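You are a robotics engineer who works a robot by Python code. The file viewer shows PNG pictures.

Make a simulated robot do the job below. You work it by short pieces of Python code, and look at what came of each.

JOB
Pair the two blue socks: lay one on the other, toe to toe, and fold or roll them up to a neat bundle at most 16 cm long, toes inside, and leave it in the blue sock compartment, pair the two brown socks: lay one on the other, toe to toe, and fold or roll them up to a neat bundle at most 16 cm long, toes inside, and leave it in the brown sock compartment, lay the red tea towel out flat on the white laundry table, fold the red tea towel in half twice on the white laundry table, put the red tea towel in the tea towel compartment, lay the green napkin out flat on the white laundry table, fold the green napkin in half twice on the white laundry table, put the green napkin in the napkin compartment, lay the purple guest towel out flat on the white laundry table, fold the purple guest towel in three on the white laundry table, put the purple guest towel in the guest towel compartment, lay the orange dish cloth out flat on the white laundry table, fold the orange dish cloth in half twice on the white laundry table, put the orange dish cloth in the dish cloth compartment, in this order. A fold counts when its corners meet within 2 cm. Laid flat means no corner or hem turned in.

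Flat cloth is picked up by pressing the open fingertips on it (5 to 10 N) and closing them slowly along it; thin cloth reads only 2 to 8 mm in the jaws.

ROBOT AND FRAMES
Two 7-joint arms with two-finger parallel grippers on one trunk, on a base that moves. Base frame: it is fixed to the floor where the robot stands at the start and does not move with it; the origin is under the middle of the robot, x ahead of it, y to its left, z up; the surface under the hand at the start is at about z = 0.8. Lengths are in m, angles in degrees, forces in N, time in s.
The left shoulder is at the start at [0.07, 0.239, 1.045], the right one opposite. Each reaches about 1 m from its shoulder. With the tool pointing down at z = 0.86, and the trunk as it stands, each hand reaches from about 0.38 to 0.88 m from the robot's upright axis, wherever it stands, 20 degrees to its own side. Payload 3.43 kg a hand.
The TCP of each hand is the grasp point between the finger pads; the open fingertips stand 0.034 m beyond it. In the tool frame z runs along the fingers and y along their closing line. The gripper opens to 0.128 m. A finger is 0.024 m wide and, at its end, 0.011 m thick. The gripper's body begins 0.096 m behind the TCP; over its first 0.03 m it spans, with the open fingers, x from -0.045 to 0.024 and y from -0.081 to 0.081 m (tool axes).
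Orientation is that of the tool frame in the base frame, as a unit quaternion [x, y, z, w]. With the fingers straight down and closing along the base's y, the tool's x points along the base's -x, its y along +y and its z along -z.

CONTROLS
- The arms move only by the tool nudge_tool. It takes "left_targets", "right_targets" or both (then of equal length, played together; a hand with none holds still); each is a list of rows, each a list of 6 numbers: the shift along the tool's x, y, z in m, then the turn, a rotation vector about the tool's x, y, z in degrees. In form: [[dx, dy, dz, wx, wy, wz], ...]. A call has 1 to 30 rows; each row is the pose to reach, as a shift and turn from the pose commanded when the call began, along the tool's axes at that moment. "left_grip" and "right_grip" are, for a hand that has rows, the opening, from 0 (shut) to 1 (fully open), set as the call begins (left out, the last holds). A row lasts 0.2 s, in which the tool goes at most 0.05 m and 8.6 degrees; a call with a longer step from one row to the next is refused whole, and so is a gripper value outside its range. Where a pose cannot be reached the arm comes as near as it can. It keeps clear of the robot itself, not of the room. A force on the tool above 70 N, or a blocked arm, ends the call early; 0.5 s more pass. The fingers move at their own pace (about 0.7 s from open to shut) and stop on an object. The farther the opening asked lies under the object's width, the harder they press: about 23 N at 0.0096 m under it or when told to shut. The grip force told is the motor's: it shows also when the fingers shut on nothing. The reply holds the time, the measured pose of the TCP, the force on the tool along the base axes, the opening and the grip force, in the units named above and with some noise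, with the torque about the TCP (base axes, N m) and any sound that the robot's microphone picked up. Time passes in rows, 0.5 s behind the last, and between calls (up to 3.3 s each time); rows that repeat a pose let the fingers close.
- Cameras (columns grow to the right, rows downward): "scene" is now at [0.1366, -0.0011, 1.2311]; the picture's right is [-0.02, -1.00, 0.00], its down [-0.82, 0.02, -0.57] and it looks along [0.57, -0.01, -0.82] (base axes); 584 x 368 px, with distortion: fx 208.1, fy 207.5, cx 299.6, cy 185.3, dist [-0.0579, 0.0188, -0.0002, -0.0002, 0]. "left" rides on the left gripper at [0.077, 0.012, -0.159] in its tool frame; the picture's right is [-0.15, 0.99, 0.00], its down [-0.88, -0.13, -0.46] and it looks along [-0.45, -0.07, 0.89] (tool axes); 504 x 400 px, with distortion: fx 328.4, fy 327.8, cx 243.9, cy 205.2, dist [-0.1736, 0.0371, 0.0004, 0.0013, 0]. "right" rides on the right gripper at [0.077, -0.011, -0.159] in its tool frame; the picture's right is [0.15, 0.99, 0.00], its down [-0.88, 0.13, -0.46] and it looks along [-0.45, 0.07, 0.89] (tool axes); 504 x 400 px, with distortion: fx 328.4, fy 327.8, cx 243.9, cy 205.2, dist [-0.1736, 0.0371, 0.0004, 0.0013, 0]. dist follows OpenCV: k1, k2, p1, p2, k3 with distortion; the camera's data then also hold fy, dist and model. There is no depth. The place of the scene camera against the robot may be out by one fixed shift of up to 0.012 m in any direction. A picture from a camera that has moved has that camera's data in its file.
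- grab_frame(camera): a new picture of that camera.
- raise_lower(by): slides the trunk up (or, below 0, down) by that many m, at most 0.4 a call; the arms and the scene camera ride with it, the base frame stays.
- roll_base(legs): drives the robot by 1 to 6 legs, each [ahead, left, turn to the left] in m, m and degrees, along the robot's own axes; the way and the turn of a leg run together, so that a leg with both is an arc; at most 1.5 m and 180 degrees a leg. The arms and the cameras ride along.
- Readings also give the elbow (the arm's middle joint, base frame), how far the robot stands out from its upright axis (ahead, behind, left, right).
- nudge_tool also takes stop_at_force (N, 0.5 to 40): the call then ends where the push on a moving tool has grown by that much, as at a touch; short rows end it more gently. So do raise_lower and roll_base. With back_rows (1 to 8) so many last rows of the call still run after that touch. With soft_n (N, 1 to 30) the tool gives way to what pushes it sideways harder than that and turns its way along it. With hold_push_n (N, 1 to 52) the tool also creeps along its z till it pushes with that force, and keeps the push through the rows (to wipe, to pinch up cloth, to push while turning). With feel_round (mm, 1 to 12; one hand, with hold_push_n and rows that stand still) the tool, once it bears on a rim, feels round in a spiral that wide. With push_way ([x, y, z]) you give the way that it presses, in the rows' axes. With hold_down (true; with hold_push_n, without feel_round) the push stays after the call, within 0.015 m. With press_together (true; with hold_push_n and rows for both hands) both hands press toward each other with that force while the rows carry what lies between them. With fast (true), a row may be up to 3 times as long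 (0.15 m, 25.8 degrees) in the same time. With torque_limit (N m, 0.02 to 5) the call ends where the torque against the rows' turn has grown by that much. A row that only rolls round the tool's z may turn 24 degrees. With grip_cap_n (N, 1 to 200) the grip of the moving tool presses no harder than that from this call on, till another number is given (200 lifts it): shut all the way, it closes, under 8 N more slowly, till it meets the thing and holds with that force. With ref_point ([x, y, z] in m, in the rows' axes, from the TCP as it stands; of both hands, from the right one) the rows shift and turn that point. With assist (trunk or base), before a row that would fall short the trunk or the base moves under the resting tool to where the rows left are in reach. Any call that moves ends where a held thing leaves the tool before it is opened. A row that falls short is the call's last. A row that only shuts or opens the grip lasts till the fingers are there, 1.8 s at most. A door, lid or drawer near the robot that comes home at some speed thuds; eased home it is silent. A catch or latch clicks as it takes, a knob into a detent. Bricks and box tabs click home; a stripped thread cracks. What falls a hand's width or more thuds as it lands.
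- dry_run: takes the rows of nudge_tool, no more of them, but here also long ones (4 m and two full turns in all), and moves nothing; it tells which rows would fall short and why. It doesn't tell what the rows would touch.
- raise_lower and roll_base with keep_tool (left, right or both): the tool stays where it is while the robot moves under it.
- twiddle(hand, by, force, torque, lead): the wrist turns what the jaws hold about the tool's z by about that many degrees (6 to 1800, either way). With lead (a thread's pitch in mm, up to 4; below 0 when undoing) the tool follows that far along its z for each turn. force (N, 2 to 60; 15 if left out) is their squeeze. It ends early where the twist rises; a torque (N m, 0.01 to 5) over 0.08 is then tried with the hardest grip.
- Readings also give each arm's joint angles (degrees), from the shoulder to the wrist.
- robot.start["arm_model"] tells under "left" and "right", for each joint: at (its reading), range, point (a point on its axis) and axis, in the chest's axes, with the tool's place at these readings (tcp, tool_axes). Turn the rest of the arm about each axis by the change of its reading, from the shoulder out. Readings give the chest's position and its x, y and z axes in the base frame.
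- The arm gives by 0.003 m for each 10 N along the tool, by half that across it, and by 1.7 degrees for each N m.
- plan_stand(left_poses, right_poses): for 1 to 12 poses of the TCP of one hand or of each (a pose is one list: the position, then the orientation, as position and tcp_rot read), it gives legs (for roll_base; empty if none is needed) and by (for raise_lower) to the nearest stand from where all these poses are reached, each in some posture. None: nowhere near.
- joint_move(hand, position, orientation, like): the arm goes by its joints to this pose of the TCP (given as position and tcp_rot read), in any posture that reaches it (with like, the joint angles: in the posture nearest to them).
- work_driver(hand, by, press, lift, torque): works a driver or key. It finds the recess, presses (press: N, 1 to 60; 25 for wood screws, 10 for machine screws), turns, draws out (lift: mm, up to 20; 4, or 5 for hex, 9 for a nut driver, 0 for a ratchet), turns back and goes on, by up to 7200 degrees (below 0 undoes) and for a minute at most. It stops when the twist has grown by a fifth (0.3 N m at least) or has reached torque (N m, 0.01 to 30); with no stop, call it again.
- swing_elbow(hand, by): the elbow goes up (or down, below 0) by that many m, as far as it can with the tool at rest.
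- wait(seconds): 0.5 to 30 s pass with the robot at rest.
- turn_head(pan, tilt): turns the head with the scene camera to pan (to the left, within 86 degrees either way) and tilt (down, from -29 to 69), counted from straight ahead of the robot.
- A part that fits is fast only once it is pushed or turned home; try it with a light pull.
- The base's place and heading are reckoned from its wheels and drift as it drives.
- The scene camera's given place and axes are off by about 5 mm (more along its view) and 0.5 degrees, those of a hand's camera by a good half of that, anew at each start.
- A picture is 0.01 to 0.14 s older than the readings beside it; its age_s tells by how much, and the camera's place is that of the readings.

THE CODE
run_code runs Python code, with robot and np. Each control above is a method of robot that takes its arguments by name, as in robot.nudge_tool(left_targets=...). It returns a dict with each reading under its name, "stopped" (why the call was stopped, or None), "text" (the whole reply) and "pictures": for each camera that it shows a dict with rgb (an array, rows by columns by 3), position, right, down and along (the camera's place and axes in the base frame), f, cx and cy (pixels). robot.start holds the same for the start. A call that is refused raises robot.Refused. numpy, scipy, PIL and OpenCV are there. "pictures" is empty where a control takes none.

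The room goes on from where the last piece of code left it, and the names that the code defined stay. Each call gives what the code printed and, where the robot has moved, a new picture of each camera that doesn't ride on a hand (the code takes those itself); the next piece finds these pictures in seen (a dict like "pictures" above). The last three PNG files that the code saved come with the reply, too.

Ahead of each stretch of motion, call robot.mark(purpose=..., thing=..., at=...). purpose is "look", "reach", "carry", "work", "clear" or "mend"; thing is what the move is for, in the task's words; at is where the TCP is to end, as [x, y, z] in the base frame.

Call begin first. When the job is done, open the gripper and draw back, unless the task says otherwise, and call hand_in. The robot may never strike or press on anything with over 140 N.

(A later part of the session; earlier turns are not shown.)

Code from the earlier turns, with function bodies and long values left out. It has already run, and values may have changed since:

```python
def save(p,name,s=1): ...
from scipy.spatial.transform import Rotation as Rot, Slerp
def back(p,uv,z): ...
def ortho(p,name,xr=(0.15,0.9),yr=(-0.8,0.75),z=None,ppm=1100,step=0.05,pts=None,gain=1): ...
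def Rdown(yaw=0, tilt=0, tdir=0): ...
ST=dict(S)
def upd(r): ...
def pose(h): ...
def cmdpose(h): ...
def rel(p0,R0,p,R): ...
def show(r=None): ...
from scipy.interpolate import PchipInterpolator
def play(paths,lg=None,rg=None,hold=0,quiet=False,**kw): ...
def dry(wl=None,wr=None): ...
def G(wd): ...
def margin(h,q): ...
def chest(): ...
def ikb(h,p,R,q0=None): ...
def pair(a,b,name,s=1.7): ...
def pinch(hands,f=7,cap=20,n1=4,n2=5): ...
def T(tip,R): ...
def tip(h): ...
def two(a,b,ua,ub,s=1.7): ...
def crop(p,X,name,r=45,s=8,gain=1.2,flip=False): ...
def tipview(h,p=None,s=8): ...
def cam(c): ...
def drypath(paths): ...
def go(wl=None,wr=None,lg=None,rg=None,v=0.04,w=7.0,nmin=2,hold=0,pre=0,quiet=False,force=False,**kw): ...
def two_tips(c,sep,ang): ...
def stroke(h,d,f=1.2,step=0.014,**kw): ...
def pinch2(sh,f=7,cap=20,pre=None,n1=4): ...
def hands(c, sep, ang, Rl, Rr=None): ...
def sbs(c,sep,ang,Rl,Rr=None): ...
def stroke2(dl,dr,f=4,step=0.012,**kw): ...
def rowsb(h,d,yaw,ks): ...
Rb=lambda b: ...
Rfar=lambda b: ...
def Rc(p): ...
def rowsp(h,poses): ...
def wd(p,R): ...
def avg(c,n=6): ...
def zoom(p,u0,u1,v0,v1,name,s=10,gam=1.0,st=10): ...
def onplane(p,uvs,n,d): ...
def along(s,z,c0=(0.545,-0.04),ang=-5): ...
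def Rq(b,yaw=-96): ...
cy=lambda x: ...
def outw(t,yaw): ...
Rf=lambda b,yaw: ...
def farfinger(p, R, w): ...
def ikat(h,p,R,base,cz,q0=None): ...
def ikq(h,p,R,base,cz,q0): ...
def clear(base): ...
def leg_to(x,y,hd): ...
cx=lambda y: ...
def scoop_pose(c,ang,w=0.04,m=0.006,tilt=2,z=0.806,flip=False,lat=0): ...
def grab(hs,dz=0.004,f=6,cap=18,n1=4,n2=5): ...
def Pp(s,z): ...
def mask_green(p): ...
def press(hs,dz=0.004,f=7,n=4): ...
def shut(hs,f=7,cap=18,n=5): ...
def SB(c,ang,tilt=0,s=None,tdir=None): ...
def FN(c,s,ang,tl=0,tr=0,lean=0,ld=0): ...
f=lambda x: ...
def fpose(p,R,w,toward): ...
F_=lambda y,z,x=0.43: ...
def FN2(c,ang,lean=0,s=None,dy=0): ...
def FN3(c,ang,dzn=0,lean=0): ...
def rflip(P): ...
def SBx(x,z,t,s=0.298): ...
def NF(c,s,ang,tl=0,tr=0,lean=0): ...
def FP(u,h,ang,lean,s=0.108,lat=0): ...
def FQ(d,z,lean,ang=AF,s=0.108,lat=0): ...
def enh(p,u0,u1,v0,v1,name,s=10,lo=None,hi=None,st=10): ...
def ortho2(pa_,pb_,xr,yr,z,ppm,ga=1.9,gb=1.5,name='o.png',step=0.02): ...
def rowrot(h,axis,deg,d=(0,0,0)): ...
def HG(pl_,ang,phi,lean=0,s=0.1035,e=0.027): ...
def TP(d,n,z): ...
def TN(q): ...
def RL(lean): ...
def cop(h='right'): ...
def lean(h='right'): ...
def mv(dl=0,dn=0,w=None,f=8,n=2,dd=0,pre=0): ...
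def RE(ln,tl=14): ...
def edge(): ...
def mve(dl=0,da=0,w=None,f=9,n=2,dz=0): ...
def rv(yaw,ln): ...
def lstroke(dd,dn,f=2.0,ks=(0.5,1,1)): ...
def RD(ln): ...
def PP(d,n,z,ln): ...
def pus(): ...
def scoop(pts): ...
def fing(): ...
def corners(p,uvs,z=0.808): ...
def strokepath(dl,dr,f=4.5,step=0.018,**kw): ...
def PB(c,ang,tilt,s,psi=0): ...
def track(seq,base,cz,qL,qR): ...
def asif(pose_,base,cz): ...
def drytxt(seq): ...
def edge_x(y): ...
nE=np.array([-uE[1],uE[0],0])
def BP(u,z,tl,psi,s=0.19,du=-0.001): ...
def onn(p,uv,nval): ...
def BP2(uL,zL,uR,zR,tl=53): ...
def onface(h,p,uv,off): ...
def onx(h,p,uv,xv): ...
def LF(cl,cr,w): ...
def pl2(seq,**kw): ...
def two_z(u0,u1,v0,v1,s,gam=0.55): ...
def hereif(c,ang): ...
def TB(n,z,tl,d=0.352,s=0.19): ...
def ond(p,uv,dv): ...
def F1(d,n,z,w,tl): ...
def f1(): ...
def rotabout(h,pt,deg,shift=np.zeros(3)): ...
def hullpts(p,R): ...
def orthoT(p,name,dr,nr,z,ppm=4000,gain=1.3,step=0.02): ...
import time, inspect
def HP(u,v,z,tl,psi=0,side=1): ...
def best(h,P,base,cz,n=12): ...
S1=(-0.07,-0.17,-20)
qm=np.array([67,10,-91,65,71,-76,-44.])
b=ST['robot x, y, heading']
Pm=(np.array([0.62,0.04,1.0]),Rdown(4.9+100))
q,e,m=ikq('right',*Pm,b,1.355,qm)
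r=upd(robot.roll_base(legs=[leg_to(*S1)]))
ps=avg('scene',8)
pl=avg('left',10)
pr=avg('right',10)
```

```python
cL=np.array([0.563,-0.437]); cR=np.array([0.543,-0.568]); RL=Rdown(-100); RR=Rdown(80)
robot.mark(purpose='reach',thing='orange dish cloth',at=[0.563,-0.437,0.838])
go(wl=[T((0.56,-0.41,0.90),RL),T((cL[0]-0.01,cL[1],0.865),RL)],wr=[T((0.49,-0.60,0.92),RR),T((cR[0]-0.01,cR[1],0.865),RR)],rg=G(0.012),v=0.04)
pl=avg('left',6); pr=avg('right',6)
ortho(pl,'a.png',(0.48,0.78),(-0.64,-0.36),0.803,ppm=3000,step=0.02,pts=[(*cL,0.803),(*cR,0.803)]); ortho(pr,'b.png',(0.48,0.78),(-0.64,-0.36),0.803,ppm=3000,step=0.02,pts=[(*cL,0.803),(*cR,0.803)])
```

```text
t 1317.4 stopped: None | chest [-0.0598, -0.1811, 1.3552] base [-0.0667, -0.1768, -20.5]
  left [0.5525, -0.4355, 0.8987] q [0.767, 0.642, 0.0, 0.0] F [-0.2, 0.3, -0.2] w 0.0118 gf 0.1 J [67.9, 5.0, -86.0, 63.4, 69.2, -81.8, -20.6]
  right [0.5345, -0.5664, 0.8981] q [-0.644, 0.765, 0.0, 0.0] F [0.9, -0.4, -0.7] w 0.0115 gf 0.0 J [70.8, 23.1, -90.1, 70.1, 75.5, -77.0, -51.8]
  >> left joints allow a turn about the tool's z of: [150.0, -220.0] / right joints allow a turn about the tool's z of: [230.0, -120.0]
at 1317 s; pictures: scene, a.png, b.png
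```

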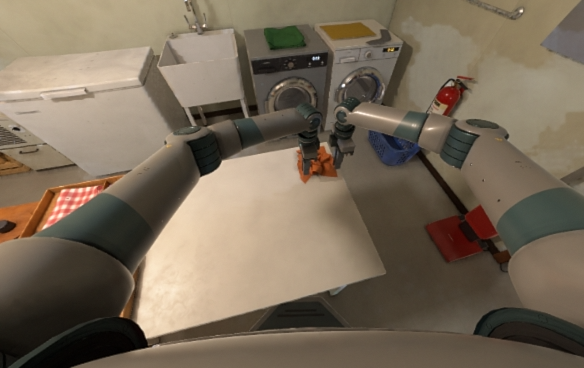

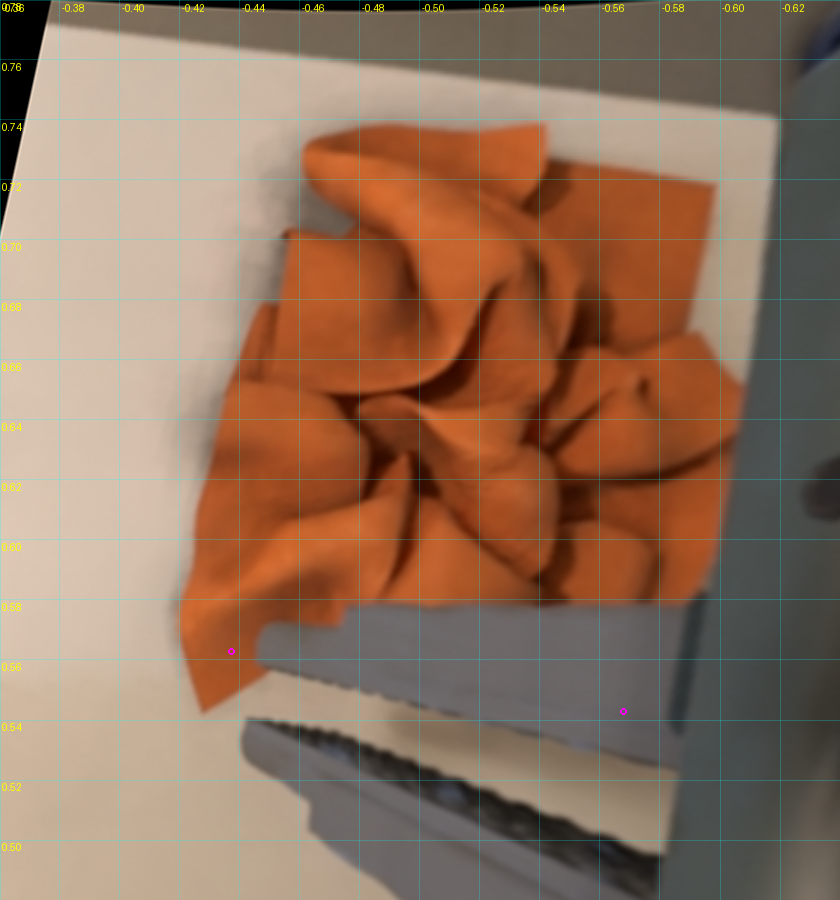

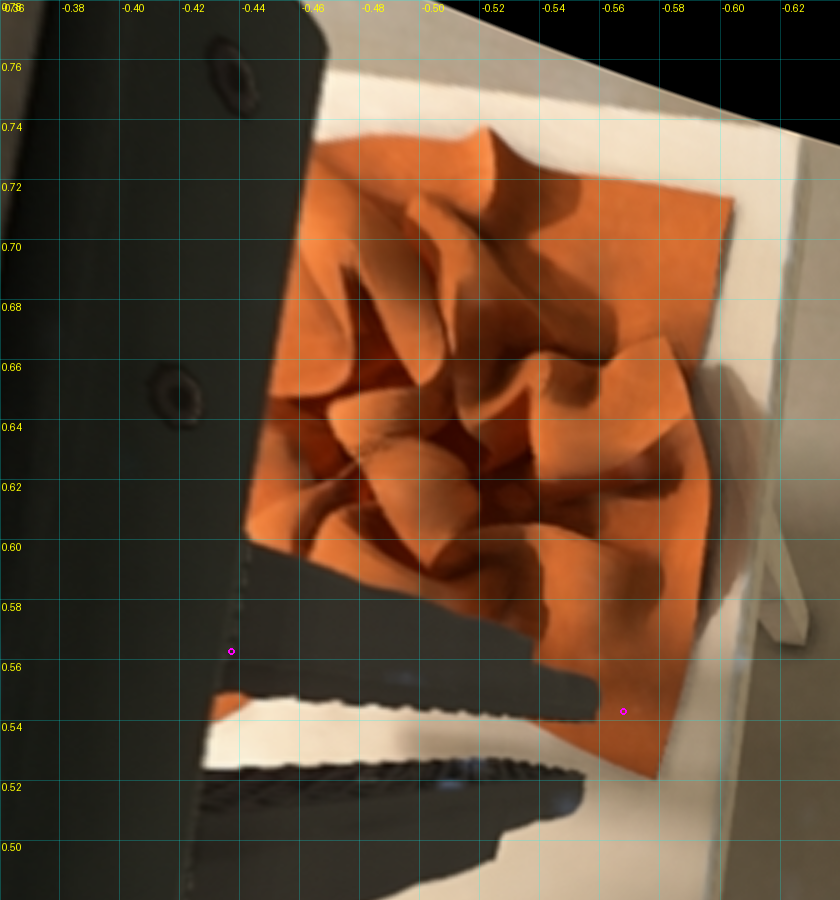

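```python
cL=np.array([0.561,-0.436]); cR=np.array([0.541,-0.567])
go(wl=[T((cL[0]-0.004,cL[1],0.835),RL),T((*cL,0.808),RL)],wr=[T((cR[0]-0.003,cR[1],0.835),RR),T((*cR,0.808),RR)],v=0.02)
robot.mark(purpose='work',thing='orange dish cloth',at=[0.44,-0.24,0.837])
press(['left','right'],dz=0.003,f=4.5,n=4)
strokepath([(-0.05,0.09),(-0.115,0.20)],[(-0.05,0.04),(-0.125,0.115)],f=4.5)
ps=avg('scene',8); pl=avg('left',5); pr=avg('right',5)
ortho(ps,'a.png',(0.35,0.85),(-0.65,-0.15),0.803,ppm=2000,step=0.05); save(pl,'b.png',2); save(pr,'c.png',2)
```

```text
t 1318.9 stopped: None | chest [-0.0601, -0.1814, 1.357] base [-0.0667, -0.1768, -20.5]
  left [0.5631, -0.4359, 0.8418] q [0.764, 0.645, -0.001, -0.001] F [0.2, -0.6, 0.3] w 0.0118 gf 0.1 J [64.5, 1.9, -87.7, 53.5, 68.2, -76.1, -25.5]
  right [0.5415, -0.5689, 0.8413] q [-0.644, 0.765, 0.0, 0.0] F [-0.1, -0.1, -0.3] w 0.0115 gf 0.0 J [66.6, 19.6, -90.2, 61.4, 73.7, -72.5, -56.1]
  >> left joints allow a turn about the tool's z of: [140.0, -220.0] / right joints allow a turn about the tool's z of: [270.0, -110.0]
left [ 0.5613 -0.4359  0.8361] F [0.5 1.1 6.1] mean [0.38 0.53 2.59] tq [-0.01 -0.04  0.02] centre of pressure 0.0038 -0.0078 zaxis [ 0.0015  0.0013 -1.    ]
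right [ 0.5407 -0.5668  0.8361] F [-1.9 -1.   6.5] mean [-0.04 -0.1   2.31] tq [ 0.02  0.01 -0.01] centre of pressure 0.0084 0.0083 zaxis [ 0.  0. -1.]
t 1323.2 stopped: None | chest [-0.0622, -0.1797, 1.3562] base [-0.0667, -0.1768, -20.5]
  left [0.4491, -0.2371, 0.8365] q [0.764, 0.645, -0.001, 0.003] F [0.9, -1.4, 5.2] w 0.0118 gf 0.4 J [56.7, 31.7, -90.3, 104.3, 57.5, -79.9, -3.8]
  right [0.4174, -0.4522, 0.8374] q [-0.642, 0.766, -0.002, 0.0] F [0.4, -0.8, 3.7] w 0.0115 gf 0.1 J [61.1, 24.9, -92.8, 94.0, 61.8, -77.7, -27.5]
  >> left joints allow a turn about the tool's z of: [180.0, -220.0] / right joints allow a turn about the tool's z of: [250.0, -150.0]
at 1323 s; pictures: scene, a.png, b.png, c.png
```

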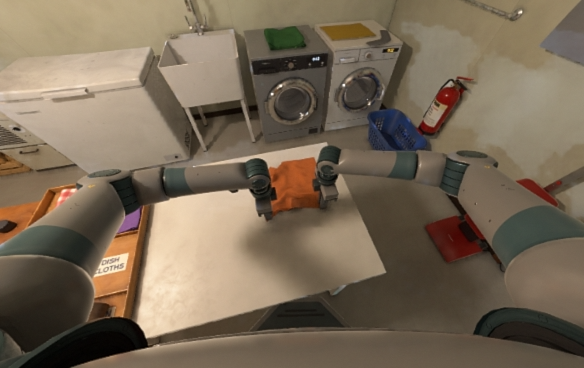

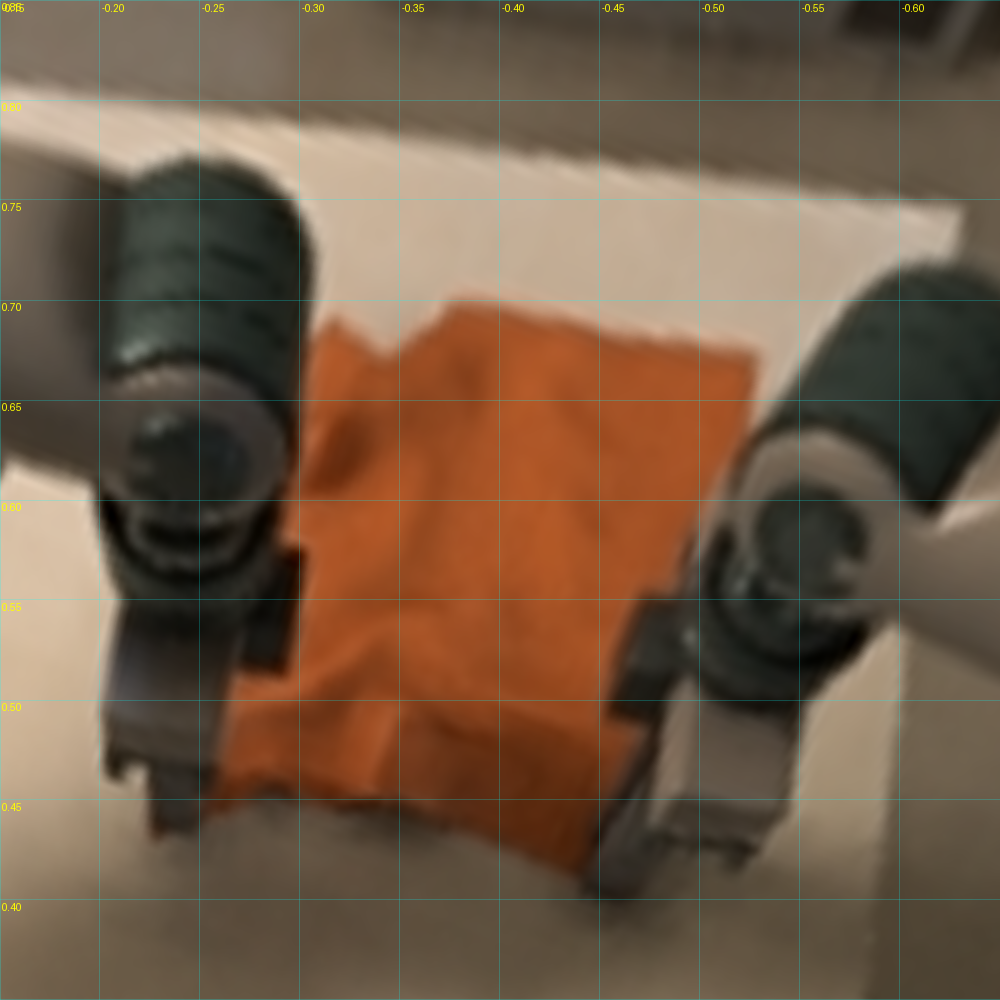

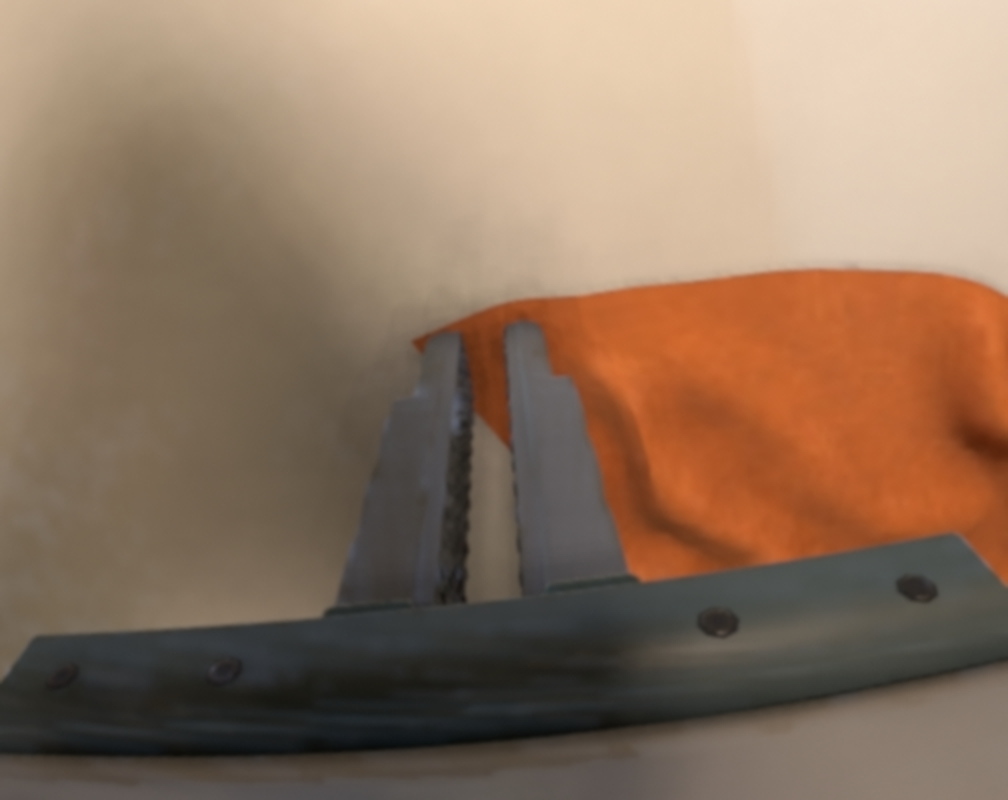

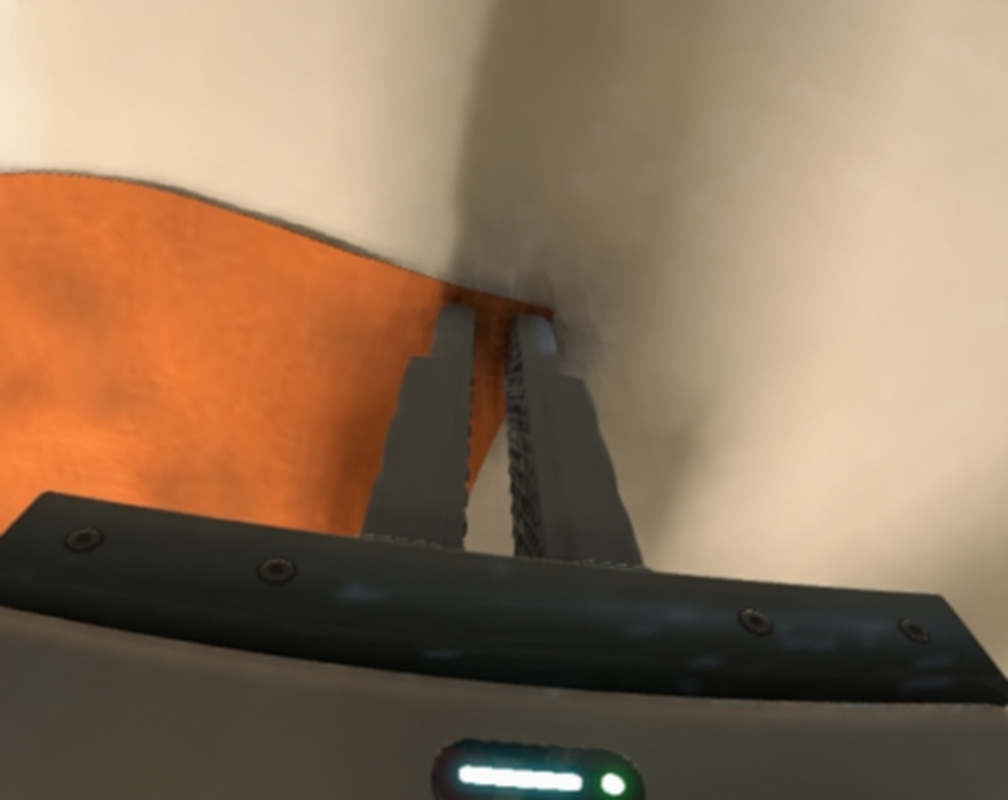

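```python
tl_=tip('left'); tr_=tip('right')
eL=np.array([0.340,-0.095]); eR=eL-0.247*nE[:2]
robot.mark(purpose='work',thing='orange dish cloth',at=[eL[0],eL[1],0.837])
def sp2(dl,dr,yl,yr,f=4.5,step=0.018):
    D={'left':np.array([[0,0]]+[list(x) for x in dl],float),'right':np.array([[0,0]]+[list(x) for x in dr],float)}; Y={'left':[0]+list(yl),'right':[0]+list(yr)}
    seg=np.max([np.maximum(np.linalg.norm(np.diff(D[h],axis=0),axis=1),np.abs(np.diff(Y[h]))/6*step) for h in D],0); s=np.r_[0,np.cumsum(seg)]; n=max(3,int(np.ceil(s[-1]/step))); u=np.linspace(0,s[-1],n+1)[1:]; a={}
    for h,d in D.items():
        p0,R0=cmdpose(h); q=PchipInterpolator(s,d)(u); y=PchipInterpolator(s,Y[h])(u)
        a[h+'_targets']=[[float(v) for v in R0.T@np.array([x[0],x[1],0])]+[float(v) for v in R0.T@np.array([0,0,w])] for x,w in zip(q,y)]
    r=upd(robot.nudge_tool(hold_push_n=f,**a)); show(r); return r
mL=np.array([0.415,-0.125]); mR=mL-0.243*nE[:2]
sp2([mL-tl_[:2],eL-tl_[:2]],[mR-tr_[:2],eR-tr_[:2]],[-20,-22],[10,12])
ps=avg('scene',8); pl=avg('left',5); pr=avg('right',5)
ortho(ps,'a.png',(0.25,0.75),(-0.5,0.0),0.803,ppm=2000,step=0.05); save(pl,'b.png',2); save(pr,'c.png',2)
```

```text
t 1326.2 stopped: None | chest [-0.0624, -0.1773, 1.3572] base [-0.0667, -0.1768, -20.5]
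  left [0.3403, -0.0934, 0.835] q [0.872, 0.489, -0.001, 0.003] F [1.9, -1.4, 4.3] w 0.0118 gf 0.0 J [50.5, 49.6, -97.8, 129.0, 45.1, -78.5, -15.2]
  right [0.3151, -0.3387, 0.8369] q [0.719, -0.695, 0.001, -0.001] F [1.6, 0.6, 3.9] w 0.0115 gf 0.0 J [56.5, 19.6, -97.9, 110.7, 53.1, -84.5, -17.0]
  >> left joints allow a turn about the tool's z of: [180.0, -240.0] / right joints allow a turn about the tool's z of: [230.0, -180.0]
at 1326 s; pictures: scene, a.png, b.png, c.png
```

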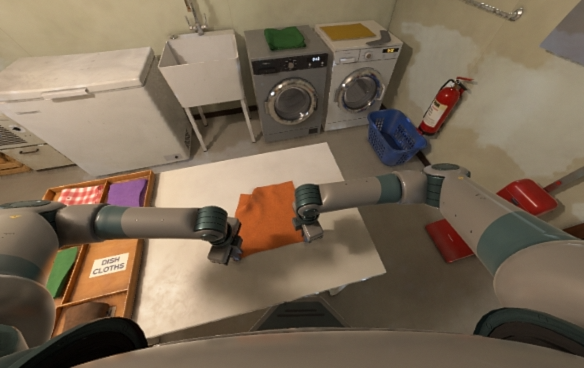

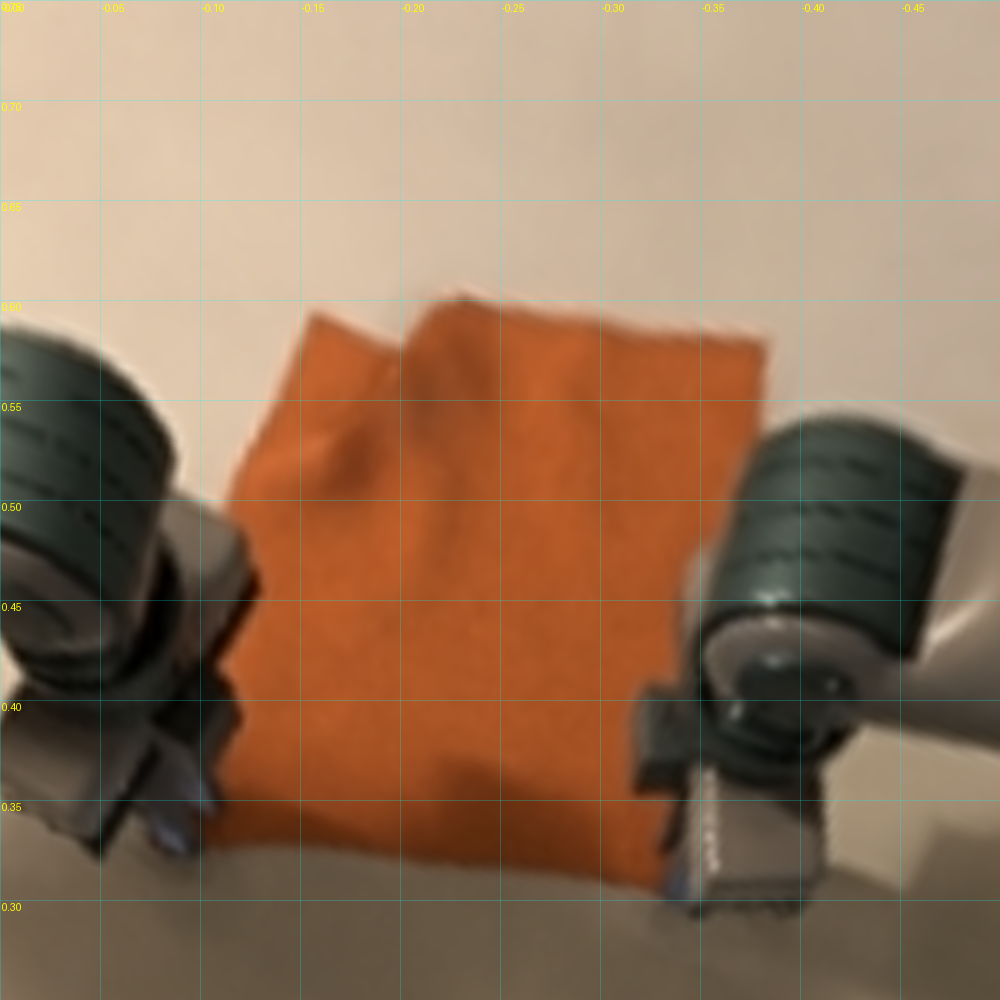

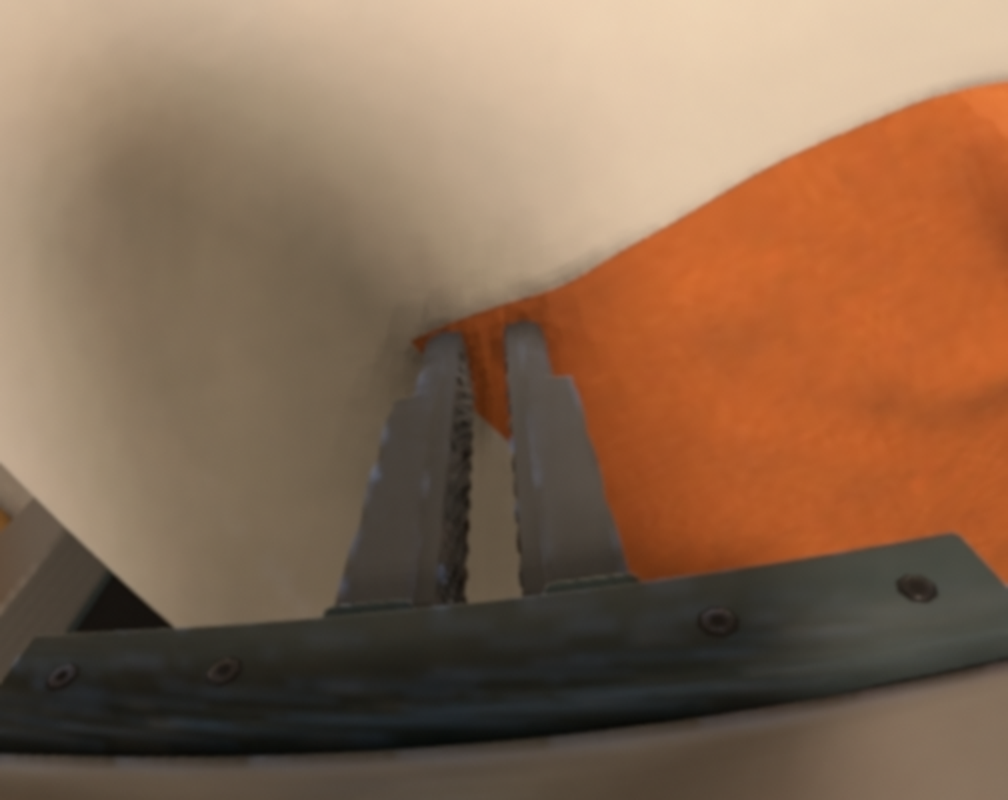

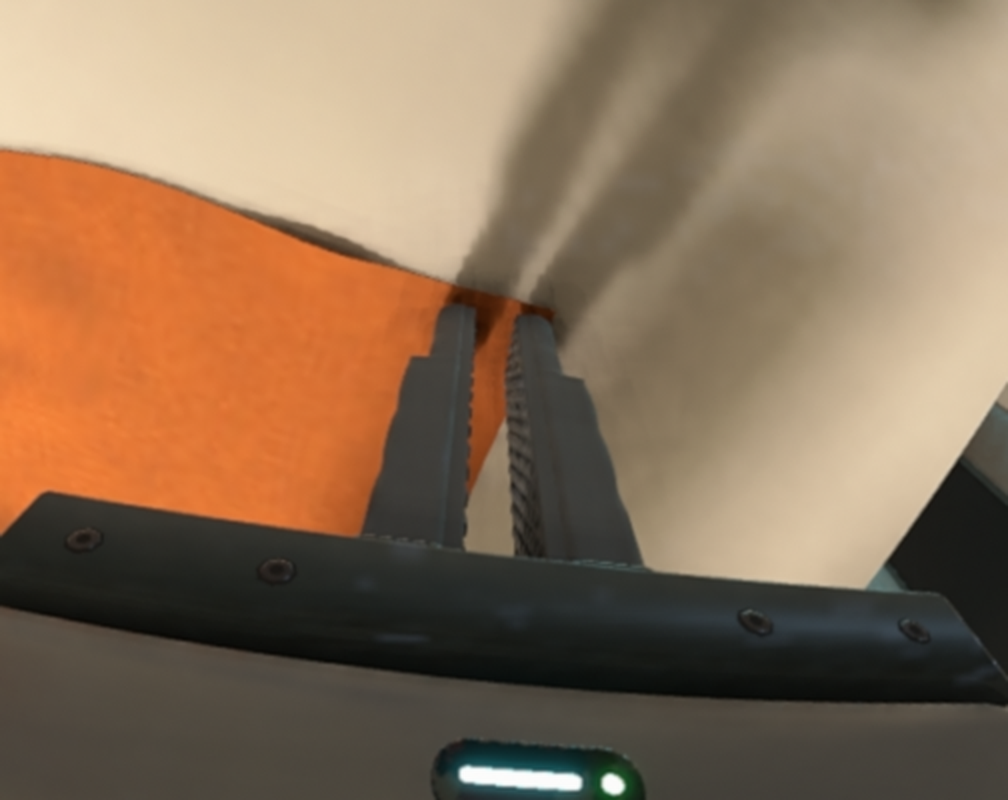

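```python
robot.mark(purpose='reach',thing='orange dish cloth',at=[0.57,-0.15,0.84])
t0=tip('left')
go(wl=[T(t0+[0.002,0,0.025],cmdpose('left')[1]),T((0.42,-0.09,0.86),Rdown(-112)),T((0.535,-0.105,0.86),Rdown(-100))],v=0.04)
pl=avg('left',8); save(pl,'b.png',2)
ortho(pl,'a.png',(0.45,0.68),(-0.34,-0.06),0.803,ppm=4000,step=0.02)
ps=avg('scene',8); zoom(ps,225,315,170,265,'c.png',s=10)
```

```text
t 1328.8 stopped: None | chest [-0.0604, -0.1786, 1.3554] base [-0.0667, -0.1768, -20.5]
  left [0.5343, -0.107, 0.8937] q [0.768, 0.641, 0.001, -0.002] F [0.3, 0.2, 0.2] w 0.0118 gf 0.2 J [62.1, 48.6, -87.1, 106.2, 66.9, -78.2, -20.3]
  right [0.3149, -0.3387, 0.8369] q [0.719, -0.695, 0.001, 0.0] F [2.1, -0.1, 4.4] w 0.0115 gf 0.5 J [56.6, 19.6, -97.9, 110.9, 53.3, -84.7, -16.9]
  >> left joints allow a turn about the tool's z of: [150.0, -200.0]
at 1329 s; pictures: scene, b.png, a.png, c.png
```

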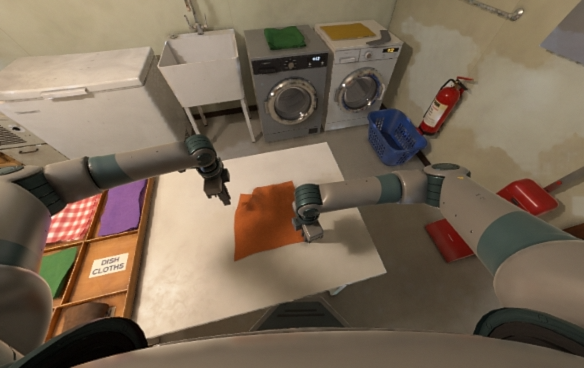

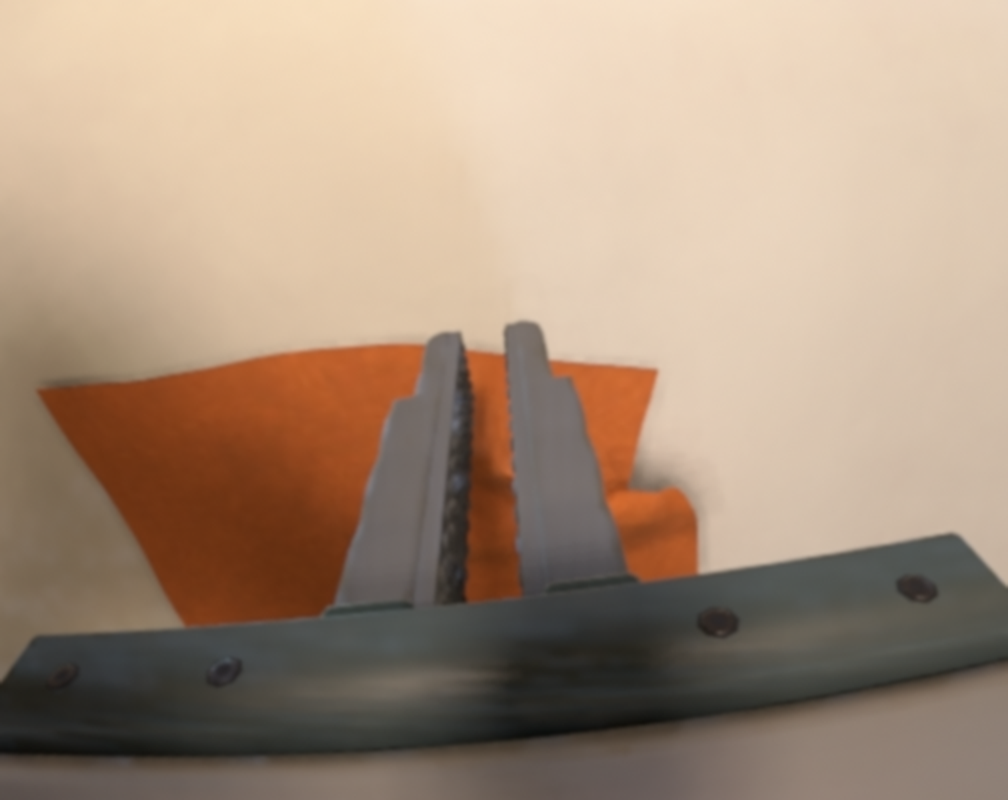

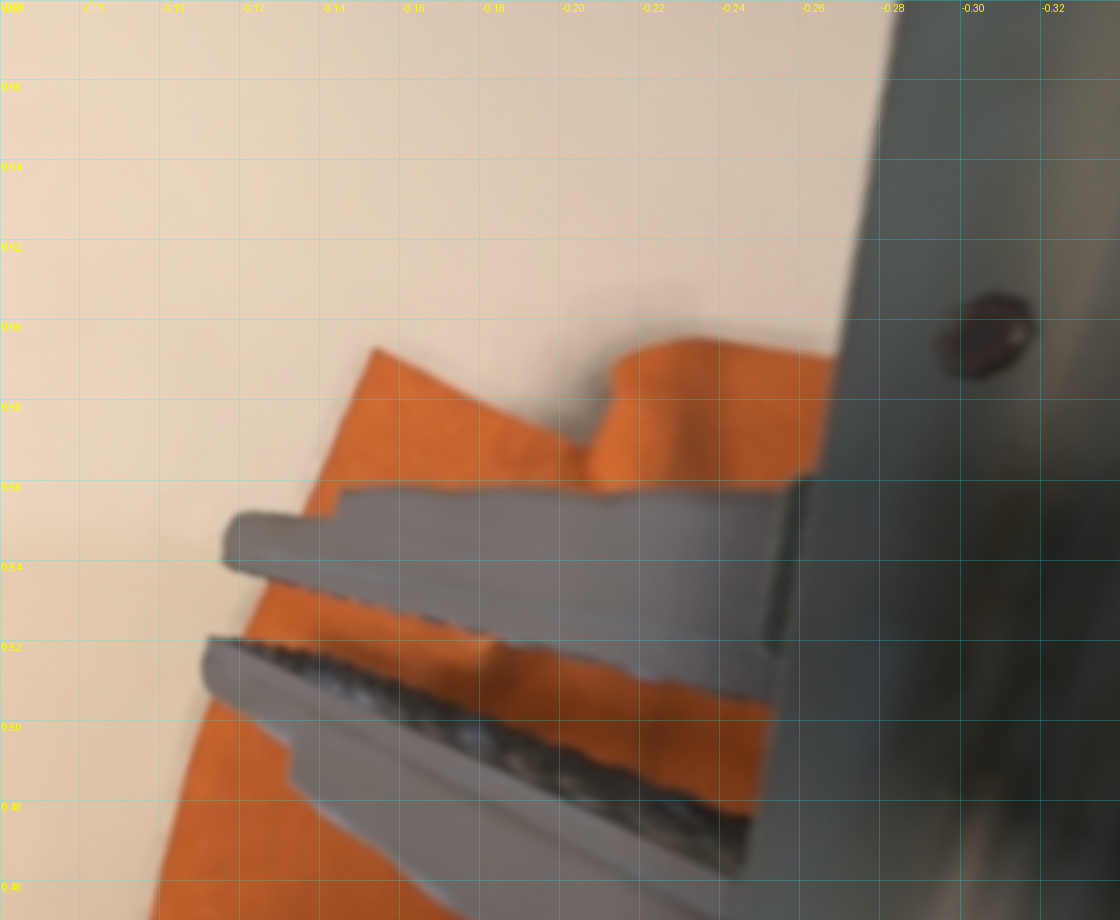

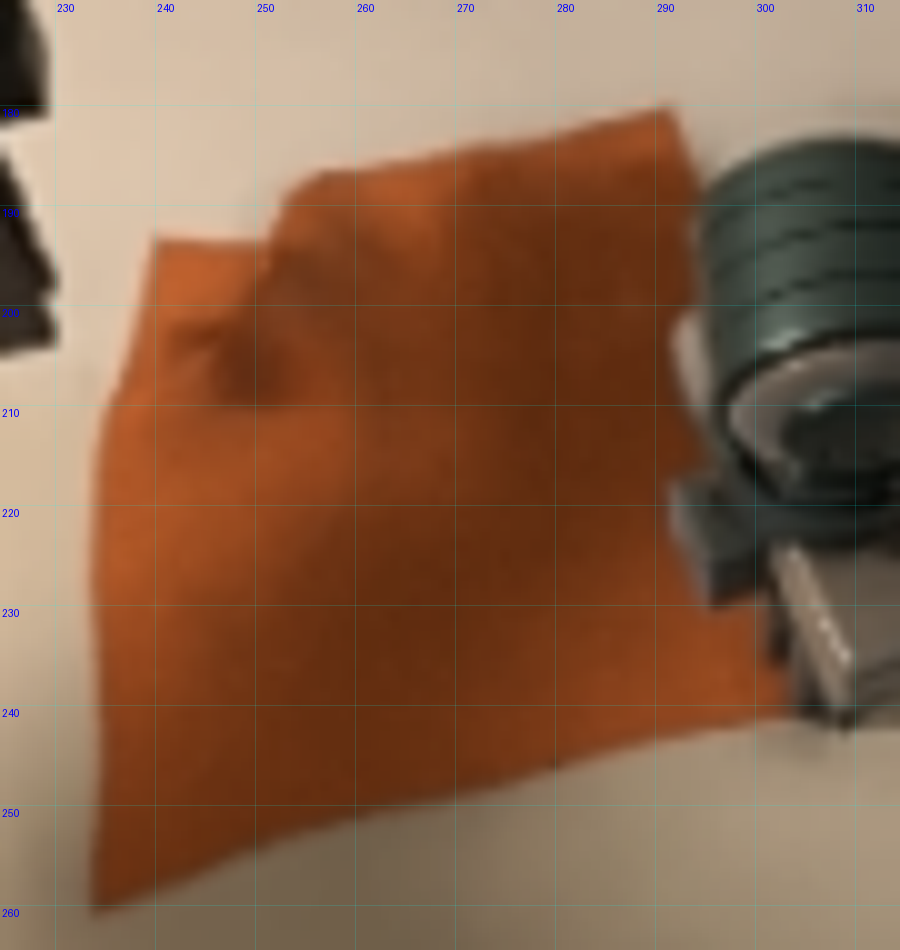

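```python
cL=np.array([0.572,-0.162]); cR=np.array([0.560,-0.362]); RL=Rdown(-110); RR=Rdown(84)
t0=tip('right')
go(wl=[T(tip('left'),cmdpose('left')[1]),T((0.545,-0.125,0.855),Rdown(-104)),T((0.568,-0.157,0.84),RL),T((*cL,0.807),RL)],
   wr=[T(t0+[0.002,0,0.025],cmdpose('right')[1]),T((0.43,-0.35,0.855),Rdown(88)),T((0.553,-0.361,0.835),RR),T((*cR,0.807),RR)],v=0.035)
robot.mark(purpose='work',thing='orange dish cloth',at=[0.592,-0.116,0.837])
press(['left','right'],dz=0.003,f=4.5,n=4)
pr=avg('right',4); print(back(pr,[(0,0)],0.803))
sp2([(0.010,0.022),(0.020,0.046)],[(0,0),(0,0)],[9,18],[0,0],step=0.008)
ps=avg('scene',8); pl=avg('left',5); pr=avg('right',5)
ortho(ps,'a.png',(0.25,0.75),(-0.5,0.0),0.803,ppm=2000,step=0.05); save(pl,'b.png',2); save(pr,'c.png',2)
```

```text
t 1332.0 stopped: None | chest [-0.0599, -0.1791, 1.3575] base [-0.0667, -0.1768, -20.5]
  left [0.5712, -0.1618, 0.8407] q [0.818, 0.575, -0.001, 0.001] F [-0.5, -0.1, -0.3] w 0.0118 gf 0.1 J [61.4, 38.8, -89.4, 91.0, 66.7, -73.2, -33.9]
  right [0.5593, -0.3642, 0.8388] q [-0.669, 0.743, -0.002, -0.002] F [0.2, 0.0, 0.5] w 0.0115 gf 0.0 J [63.6, 1.9, -88.8, 58.6, 66.5, -76.8, -45.0]
  >> left joints allow a turn about the tool's z of: [140.0, -270.0] / right joints allow a turn about the tool's z of: [240.0, -120.0]
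left [ 0.5724 -0.1627  0.8354] F [-0.2  0.9  7.9] mean [0.1  0.28 3.51] tq [0.06 0.02 0.  ] centre of pressure -0.0017 0.0037 zaxis [-0.0005 -0.0028 -1.    ]
right [ 0.5587 -0.3655  0.836 ] F [ 0.8 -0.3  4.9] mean [ 0.33 -0.47  5.42] tq [-0.02 -0.07  0.  ] centre of pressure 0.0087 -0.002 zaxis [ 0.0025 -0.0058 -1.    ]
[[ 0.7061 -0.4716  0.803 ]]
t 1335.0 stopped: None | chest [-0.0614, -0.1773, 1.3566] base [-0.0667, -0.1768, -20.5]
  left [0.5921, -0.1177, 0.8359] q [0.72, 0.694, -0.003, 0.002] F [-0.6, -1.6, 3.9] w 0.0118 gf 0.2 J [59.2, 42.8, -86.2, 89.0, 67.1, -72.3, -22.7]
  right [0.5587, -0.3655, 0.836] q [-0.669, 0.743, -0.003, -0.001] F [0.3, -0.9, 4.1] w 0.0115 gf 0.2 J [63.3, 1.7, -88.8, 58.1, 66.3, -76.5, -45.3]
  >> left joints allow a turn about the tool's z of: [150.0, -260.0] / right joints allow a turn about the tool's z of: [240.0, -120.0]
at 1335 s; pictures: scene, a.png, b.png, c.png
```

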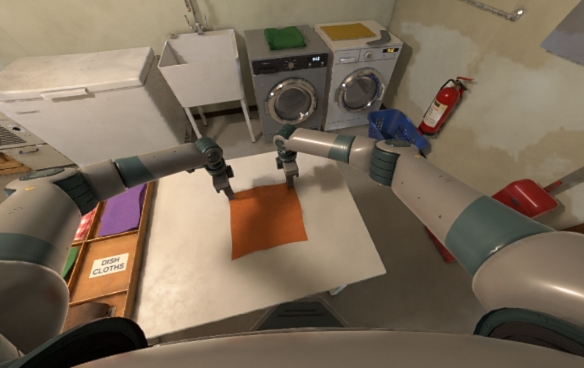

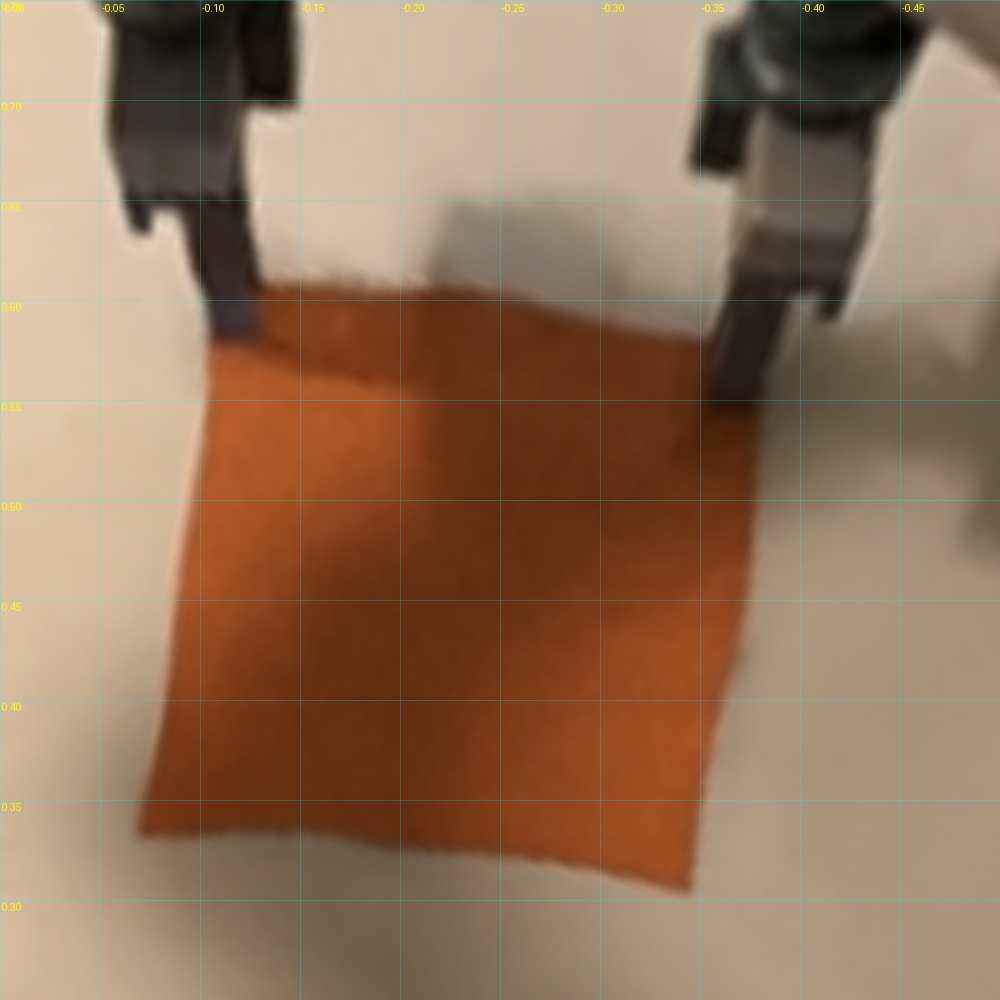

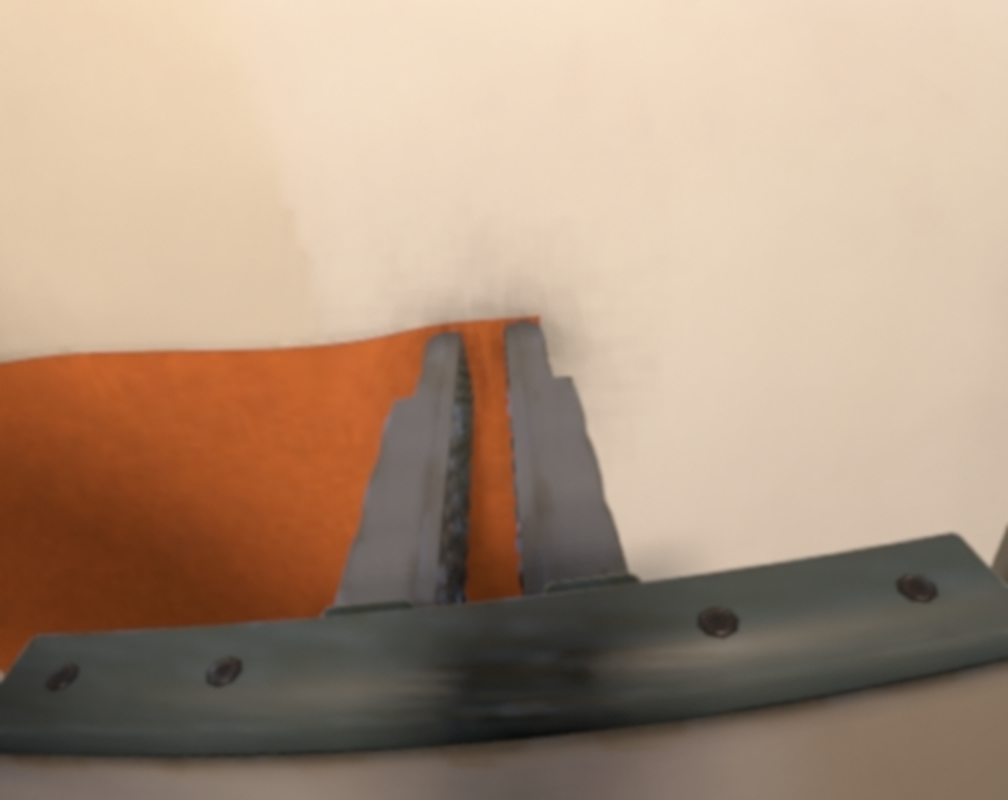

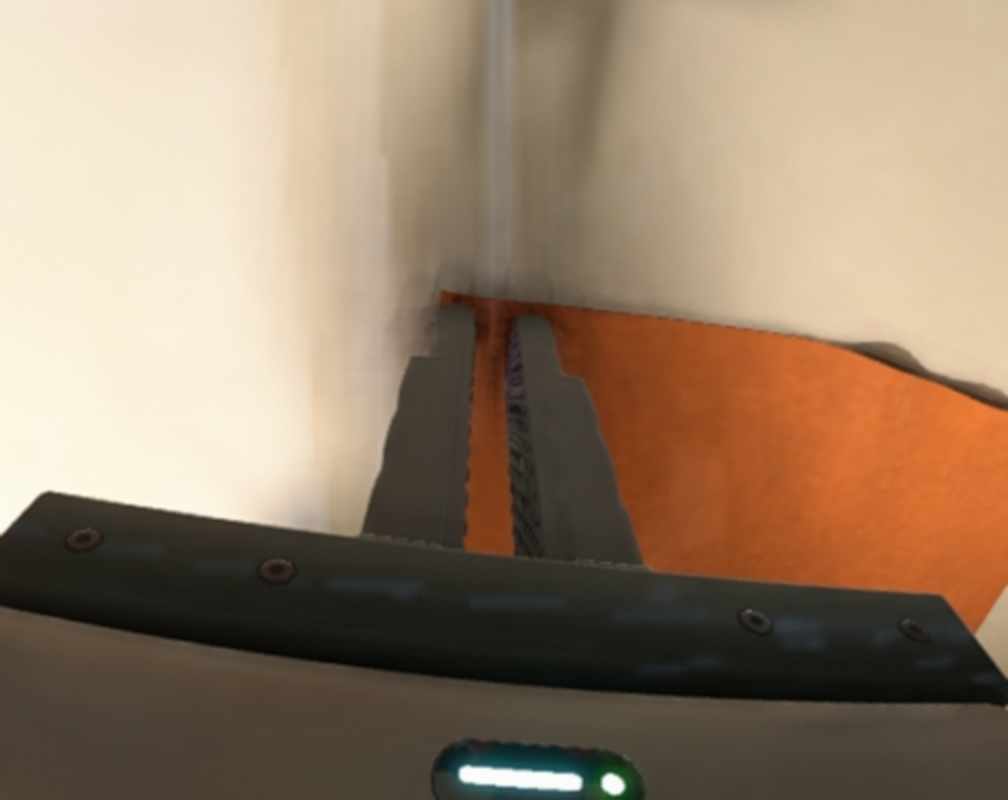

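```python
robot.mark(purpose='clear',thing='orange dish cloth',at=[0.55,-0.15,0.93])
tl_=tip('left'); tr_=tip('right'); RL=Rdown(-104); RR=Rdown(76)
go(wl=[T(tl_+[0,0,0.025],cmdpose('left')[1]),T((0.55,-0.16,0.90),RL)],wr=[T(tr_+[0,0,0.025],cmdpose('right')[1]),T((0.50,-0.38,0.90),RR)],v=0.035)
ps=avg('scene',8); pl=avg('left',6); pr=avg('right',6)
ortho(ps,'a.png',(0.25,0.7),(-0.45,0.0),0.802,ppm=2000,step=0.05); ortho(pl,'b.png',(0.28,0.64),(-0.41,-0.05),0.802,ppm=2600,step=0.02); ortho(pr,'c.png',(0.28,0.64),(-0.41,-0.05),0.802,ppm=2600,step=0.02)
```

```text
t 1336.5 stopped: None | chest [-0.0594, -0.1799, 1.3577] base [-0.0667, -0.1768, -20.5]
  left [0.5495, -0.16, 0.9323] q [0.787, 0.617, 0.006, -0.003] F [-1.0, -0.7, 0.7] w 0.0118 gf 0.0 J [66.7, 42.7, -86.0, 103.6, 70.0, -83.1, -21.7]
  right [0.5029, -0.3795, 0.9327] q [-0.615, 0.788, 0.004, -0.001] F [-0.8, 0.4, 0.9] w 0.0115 gf 0.0 J [67.8, 12.8, -85.6, 84.7, 68.8, -87.2, -24.8]
  >> left joints allow a turn about the tool's z of: [150.0, -210.0] / right joints allow a turn about the tool's z of: [220.0, -150.0]
at 1337 s; pictures: scene, a.png, b.png, c.png
```

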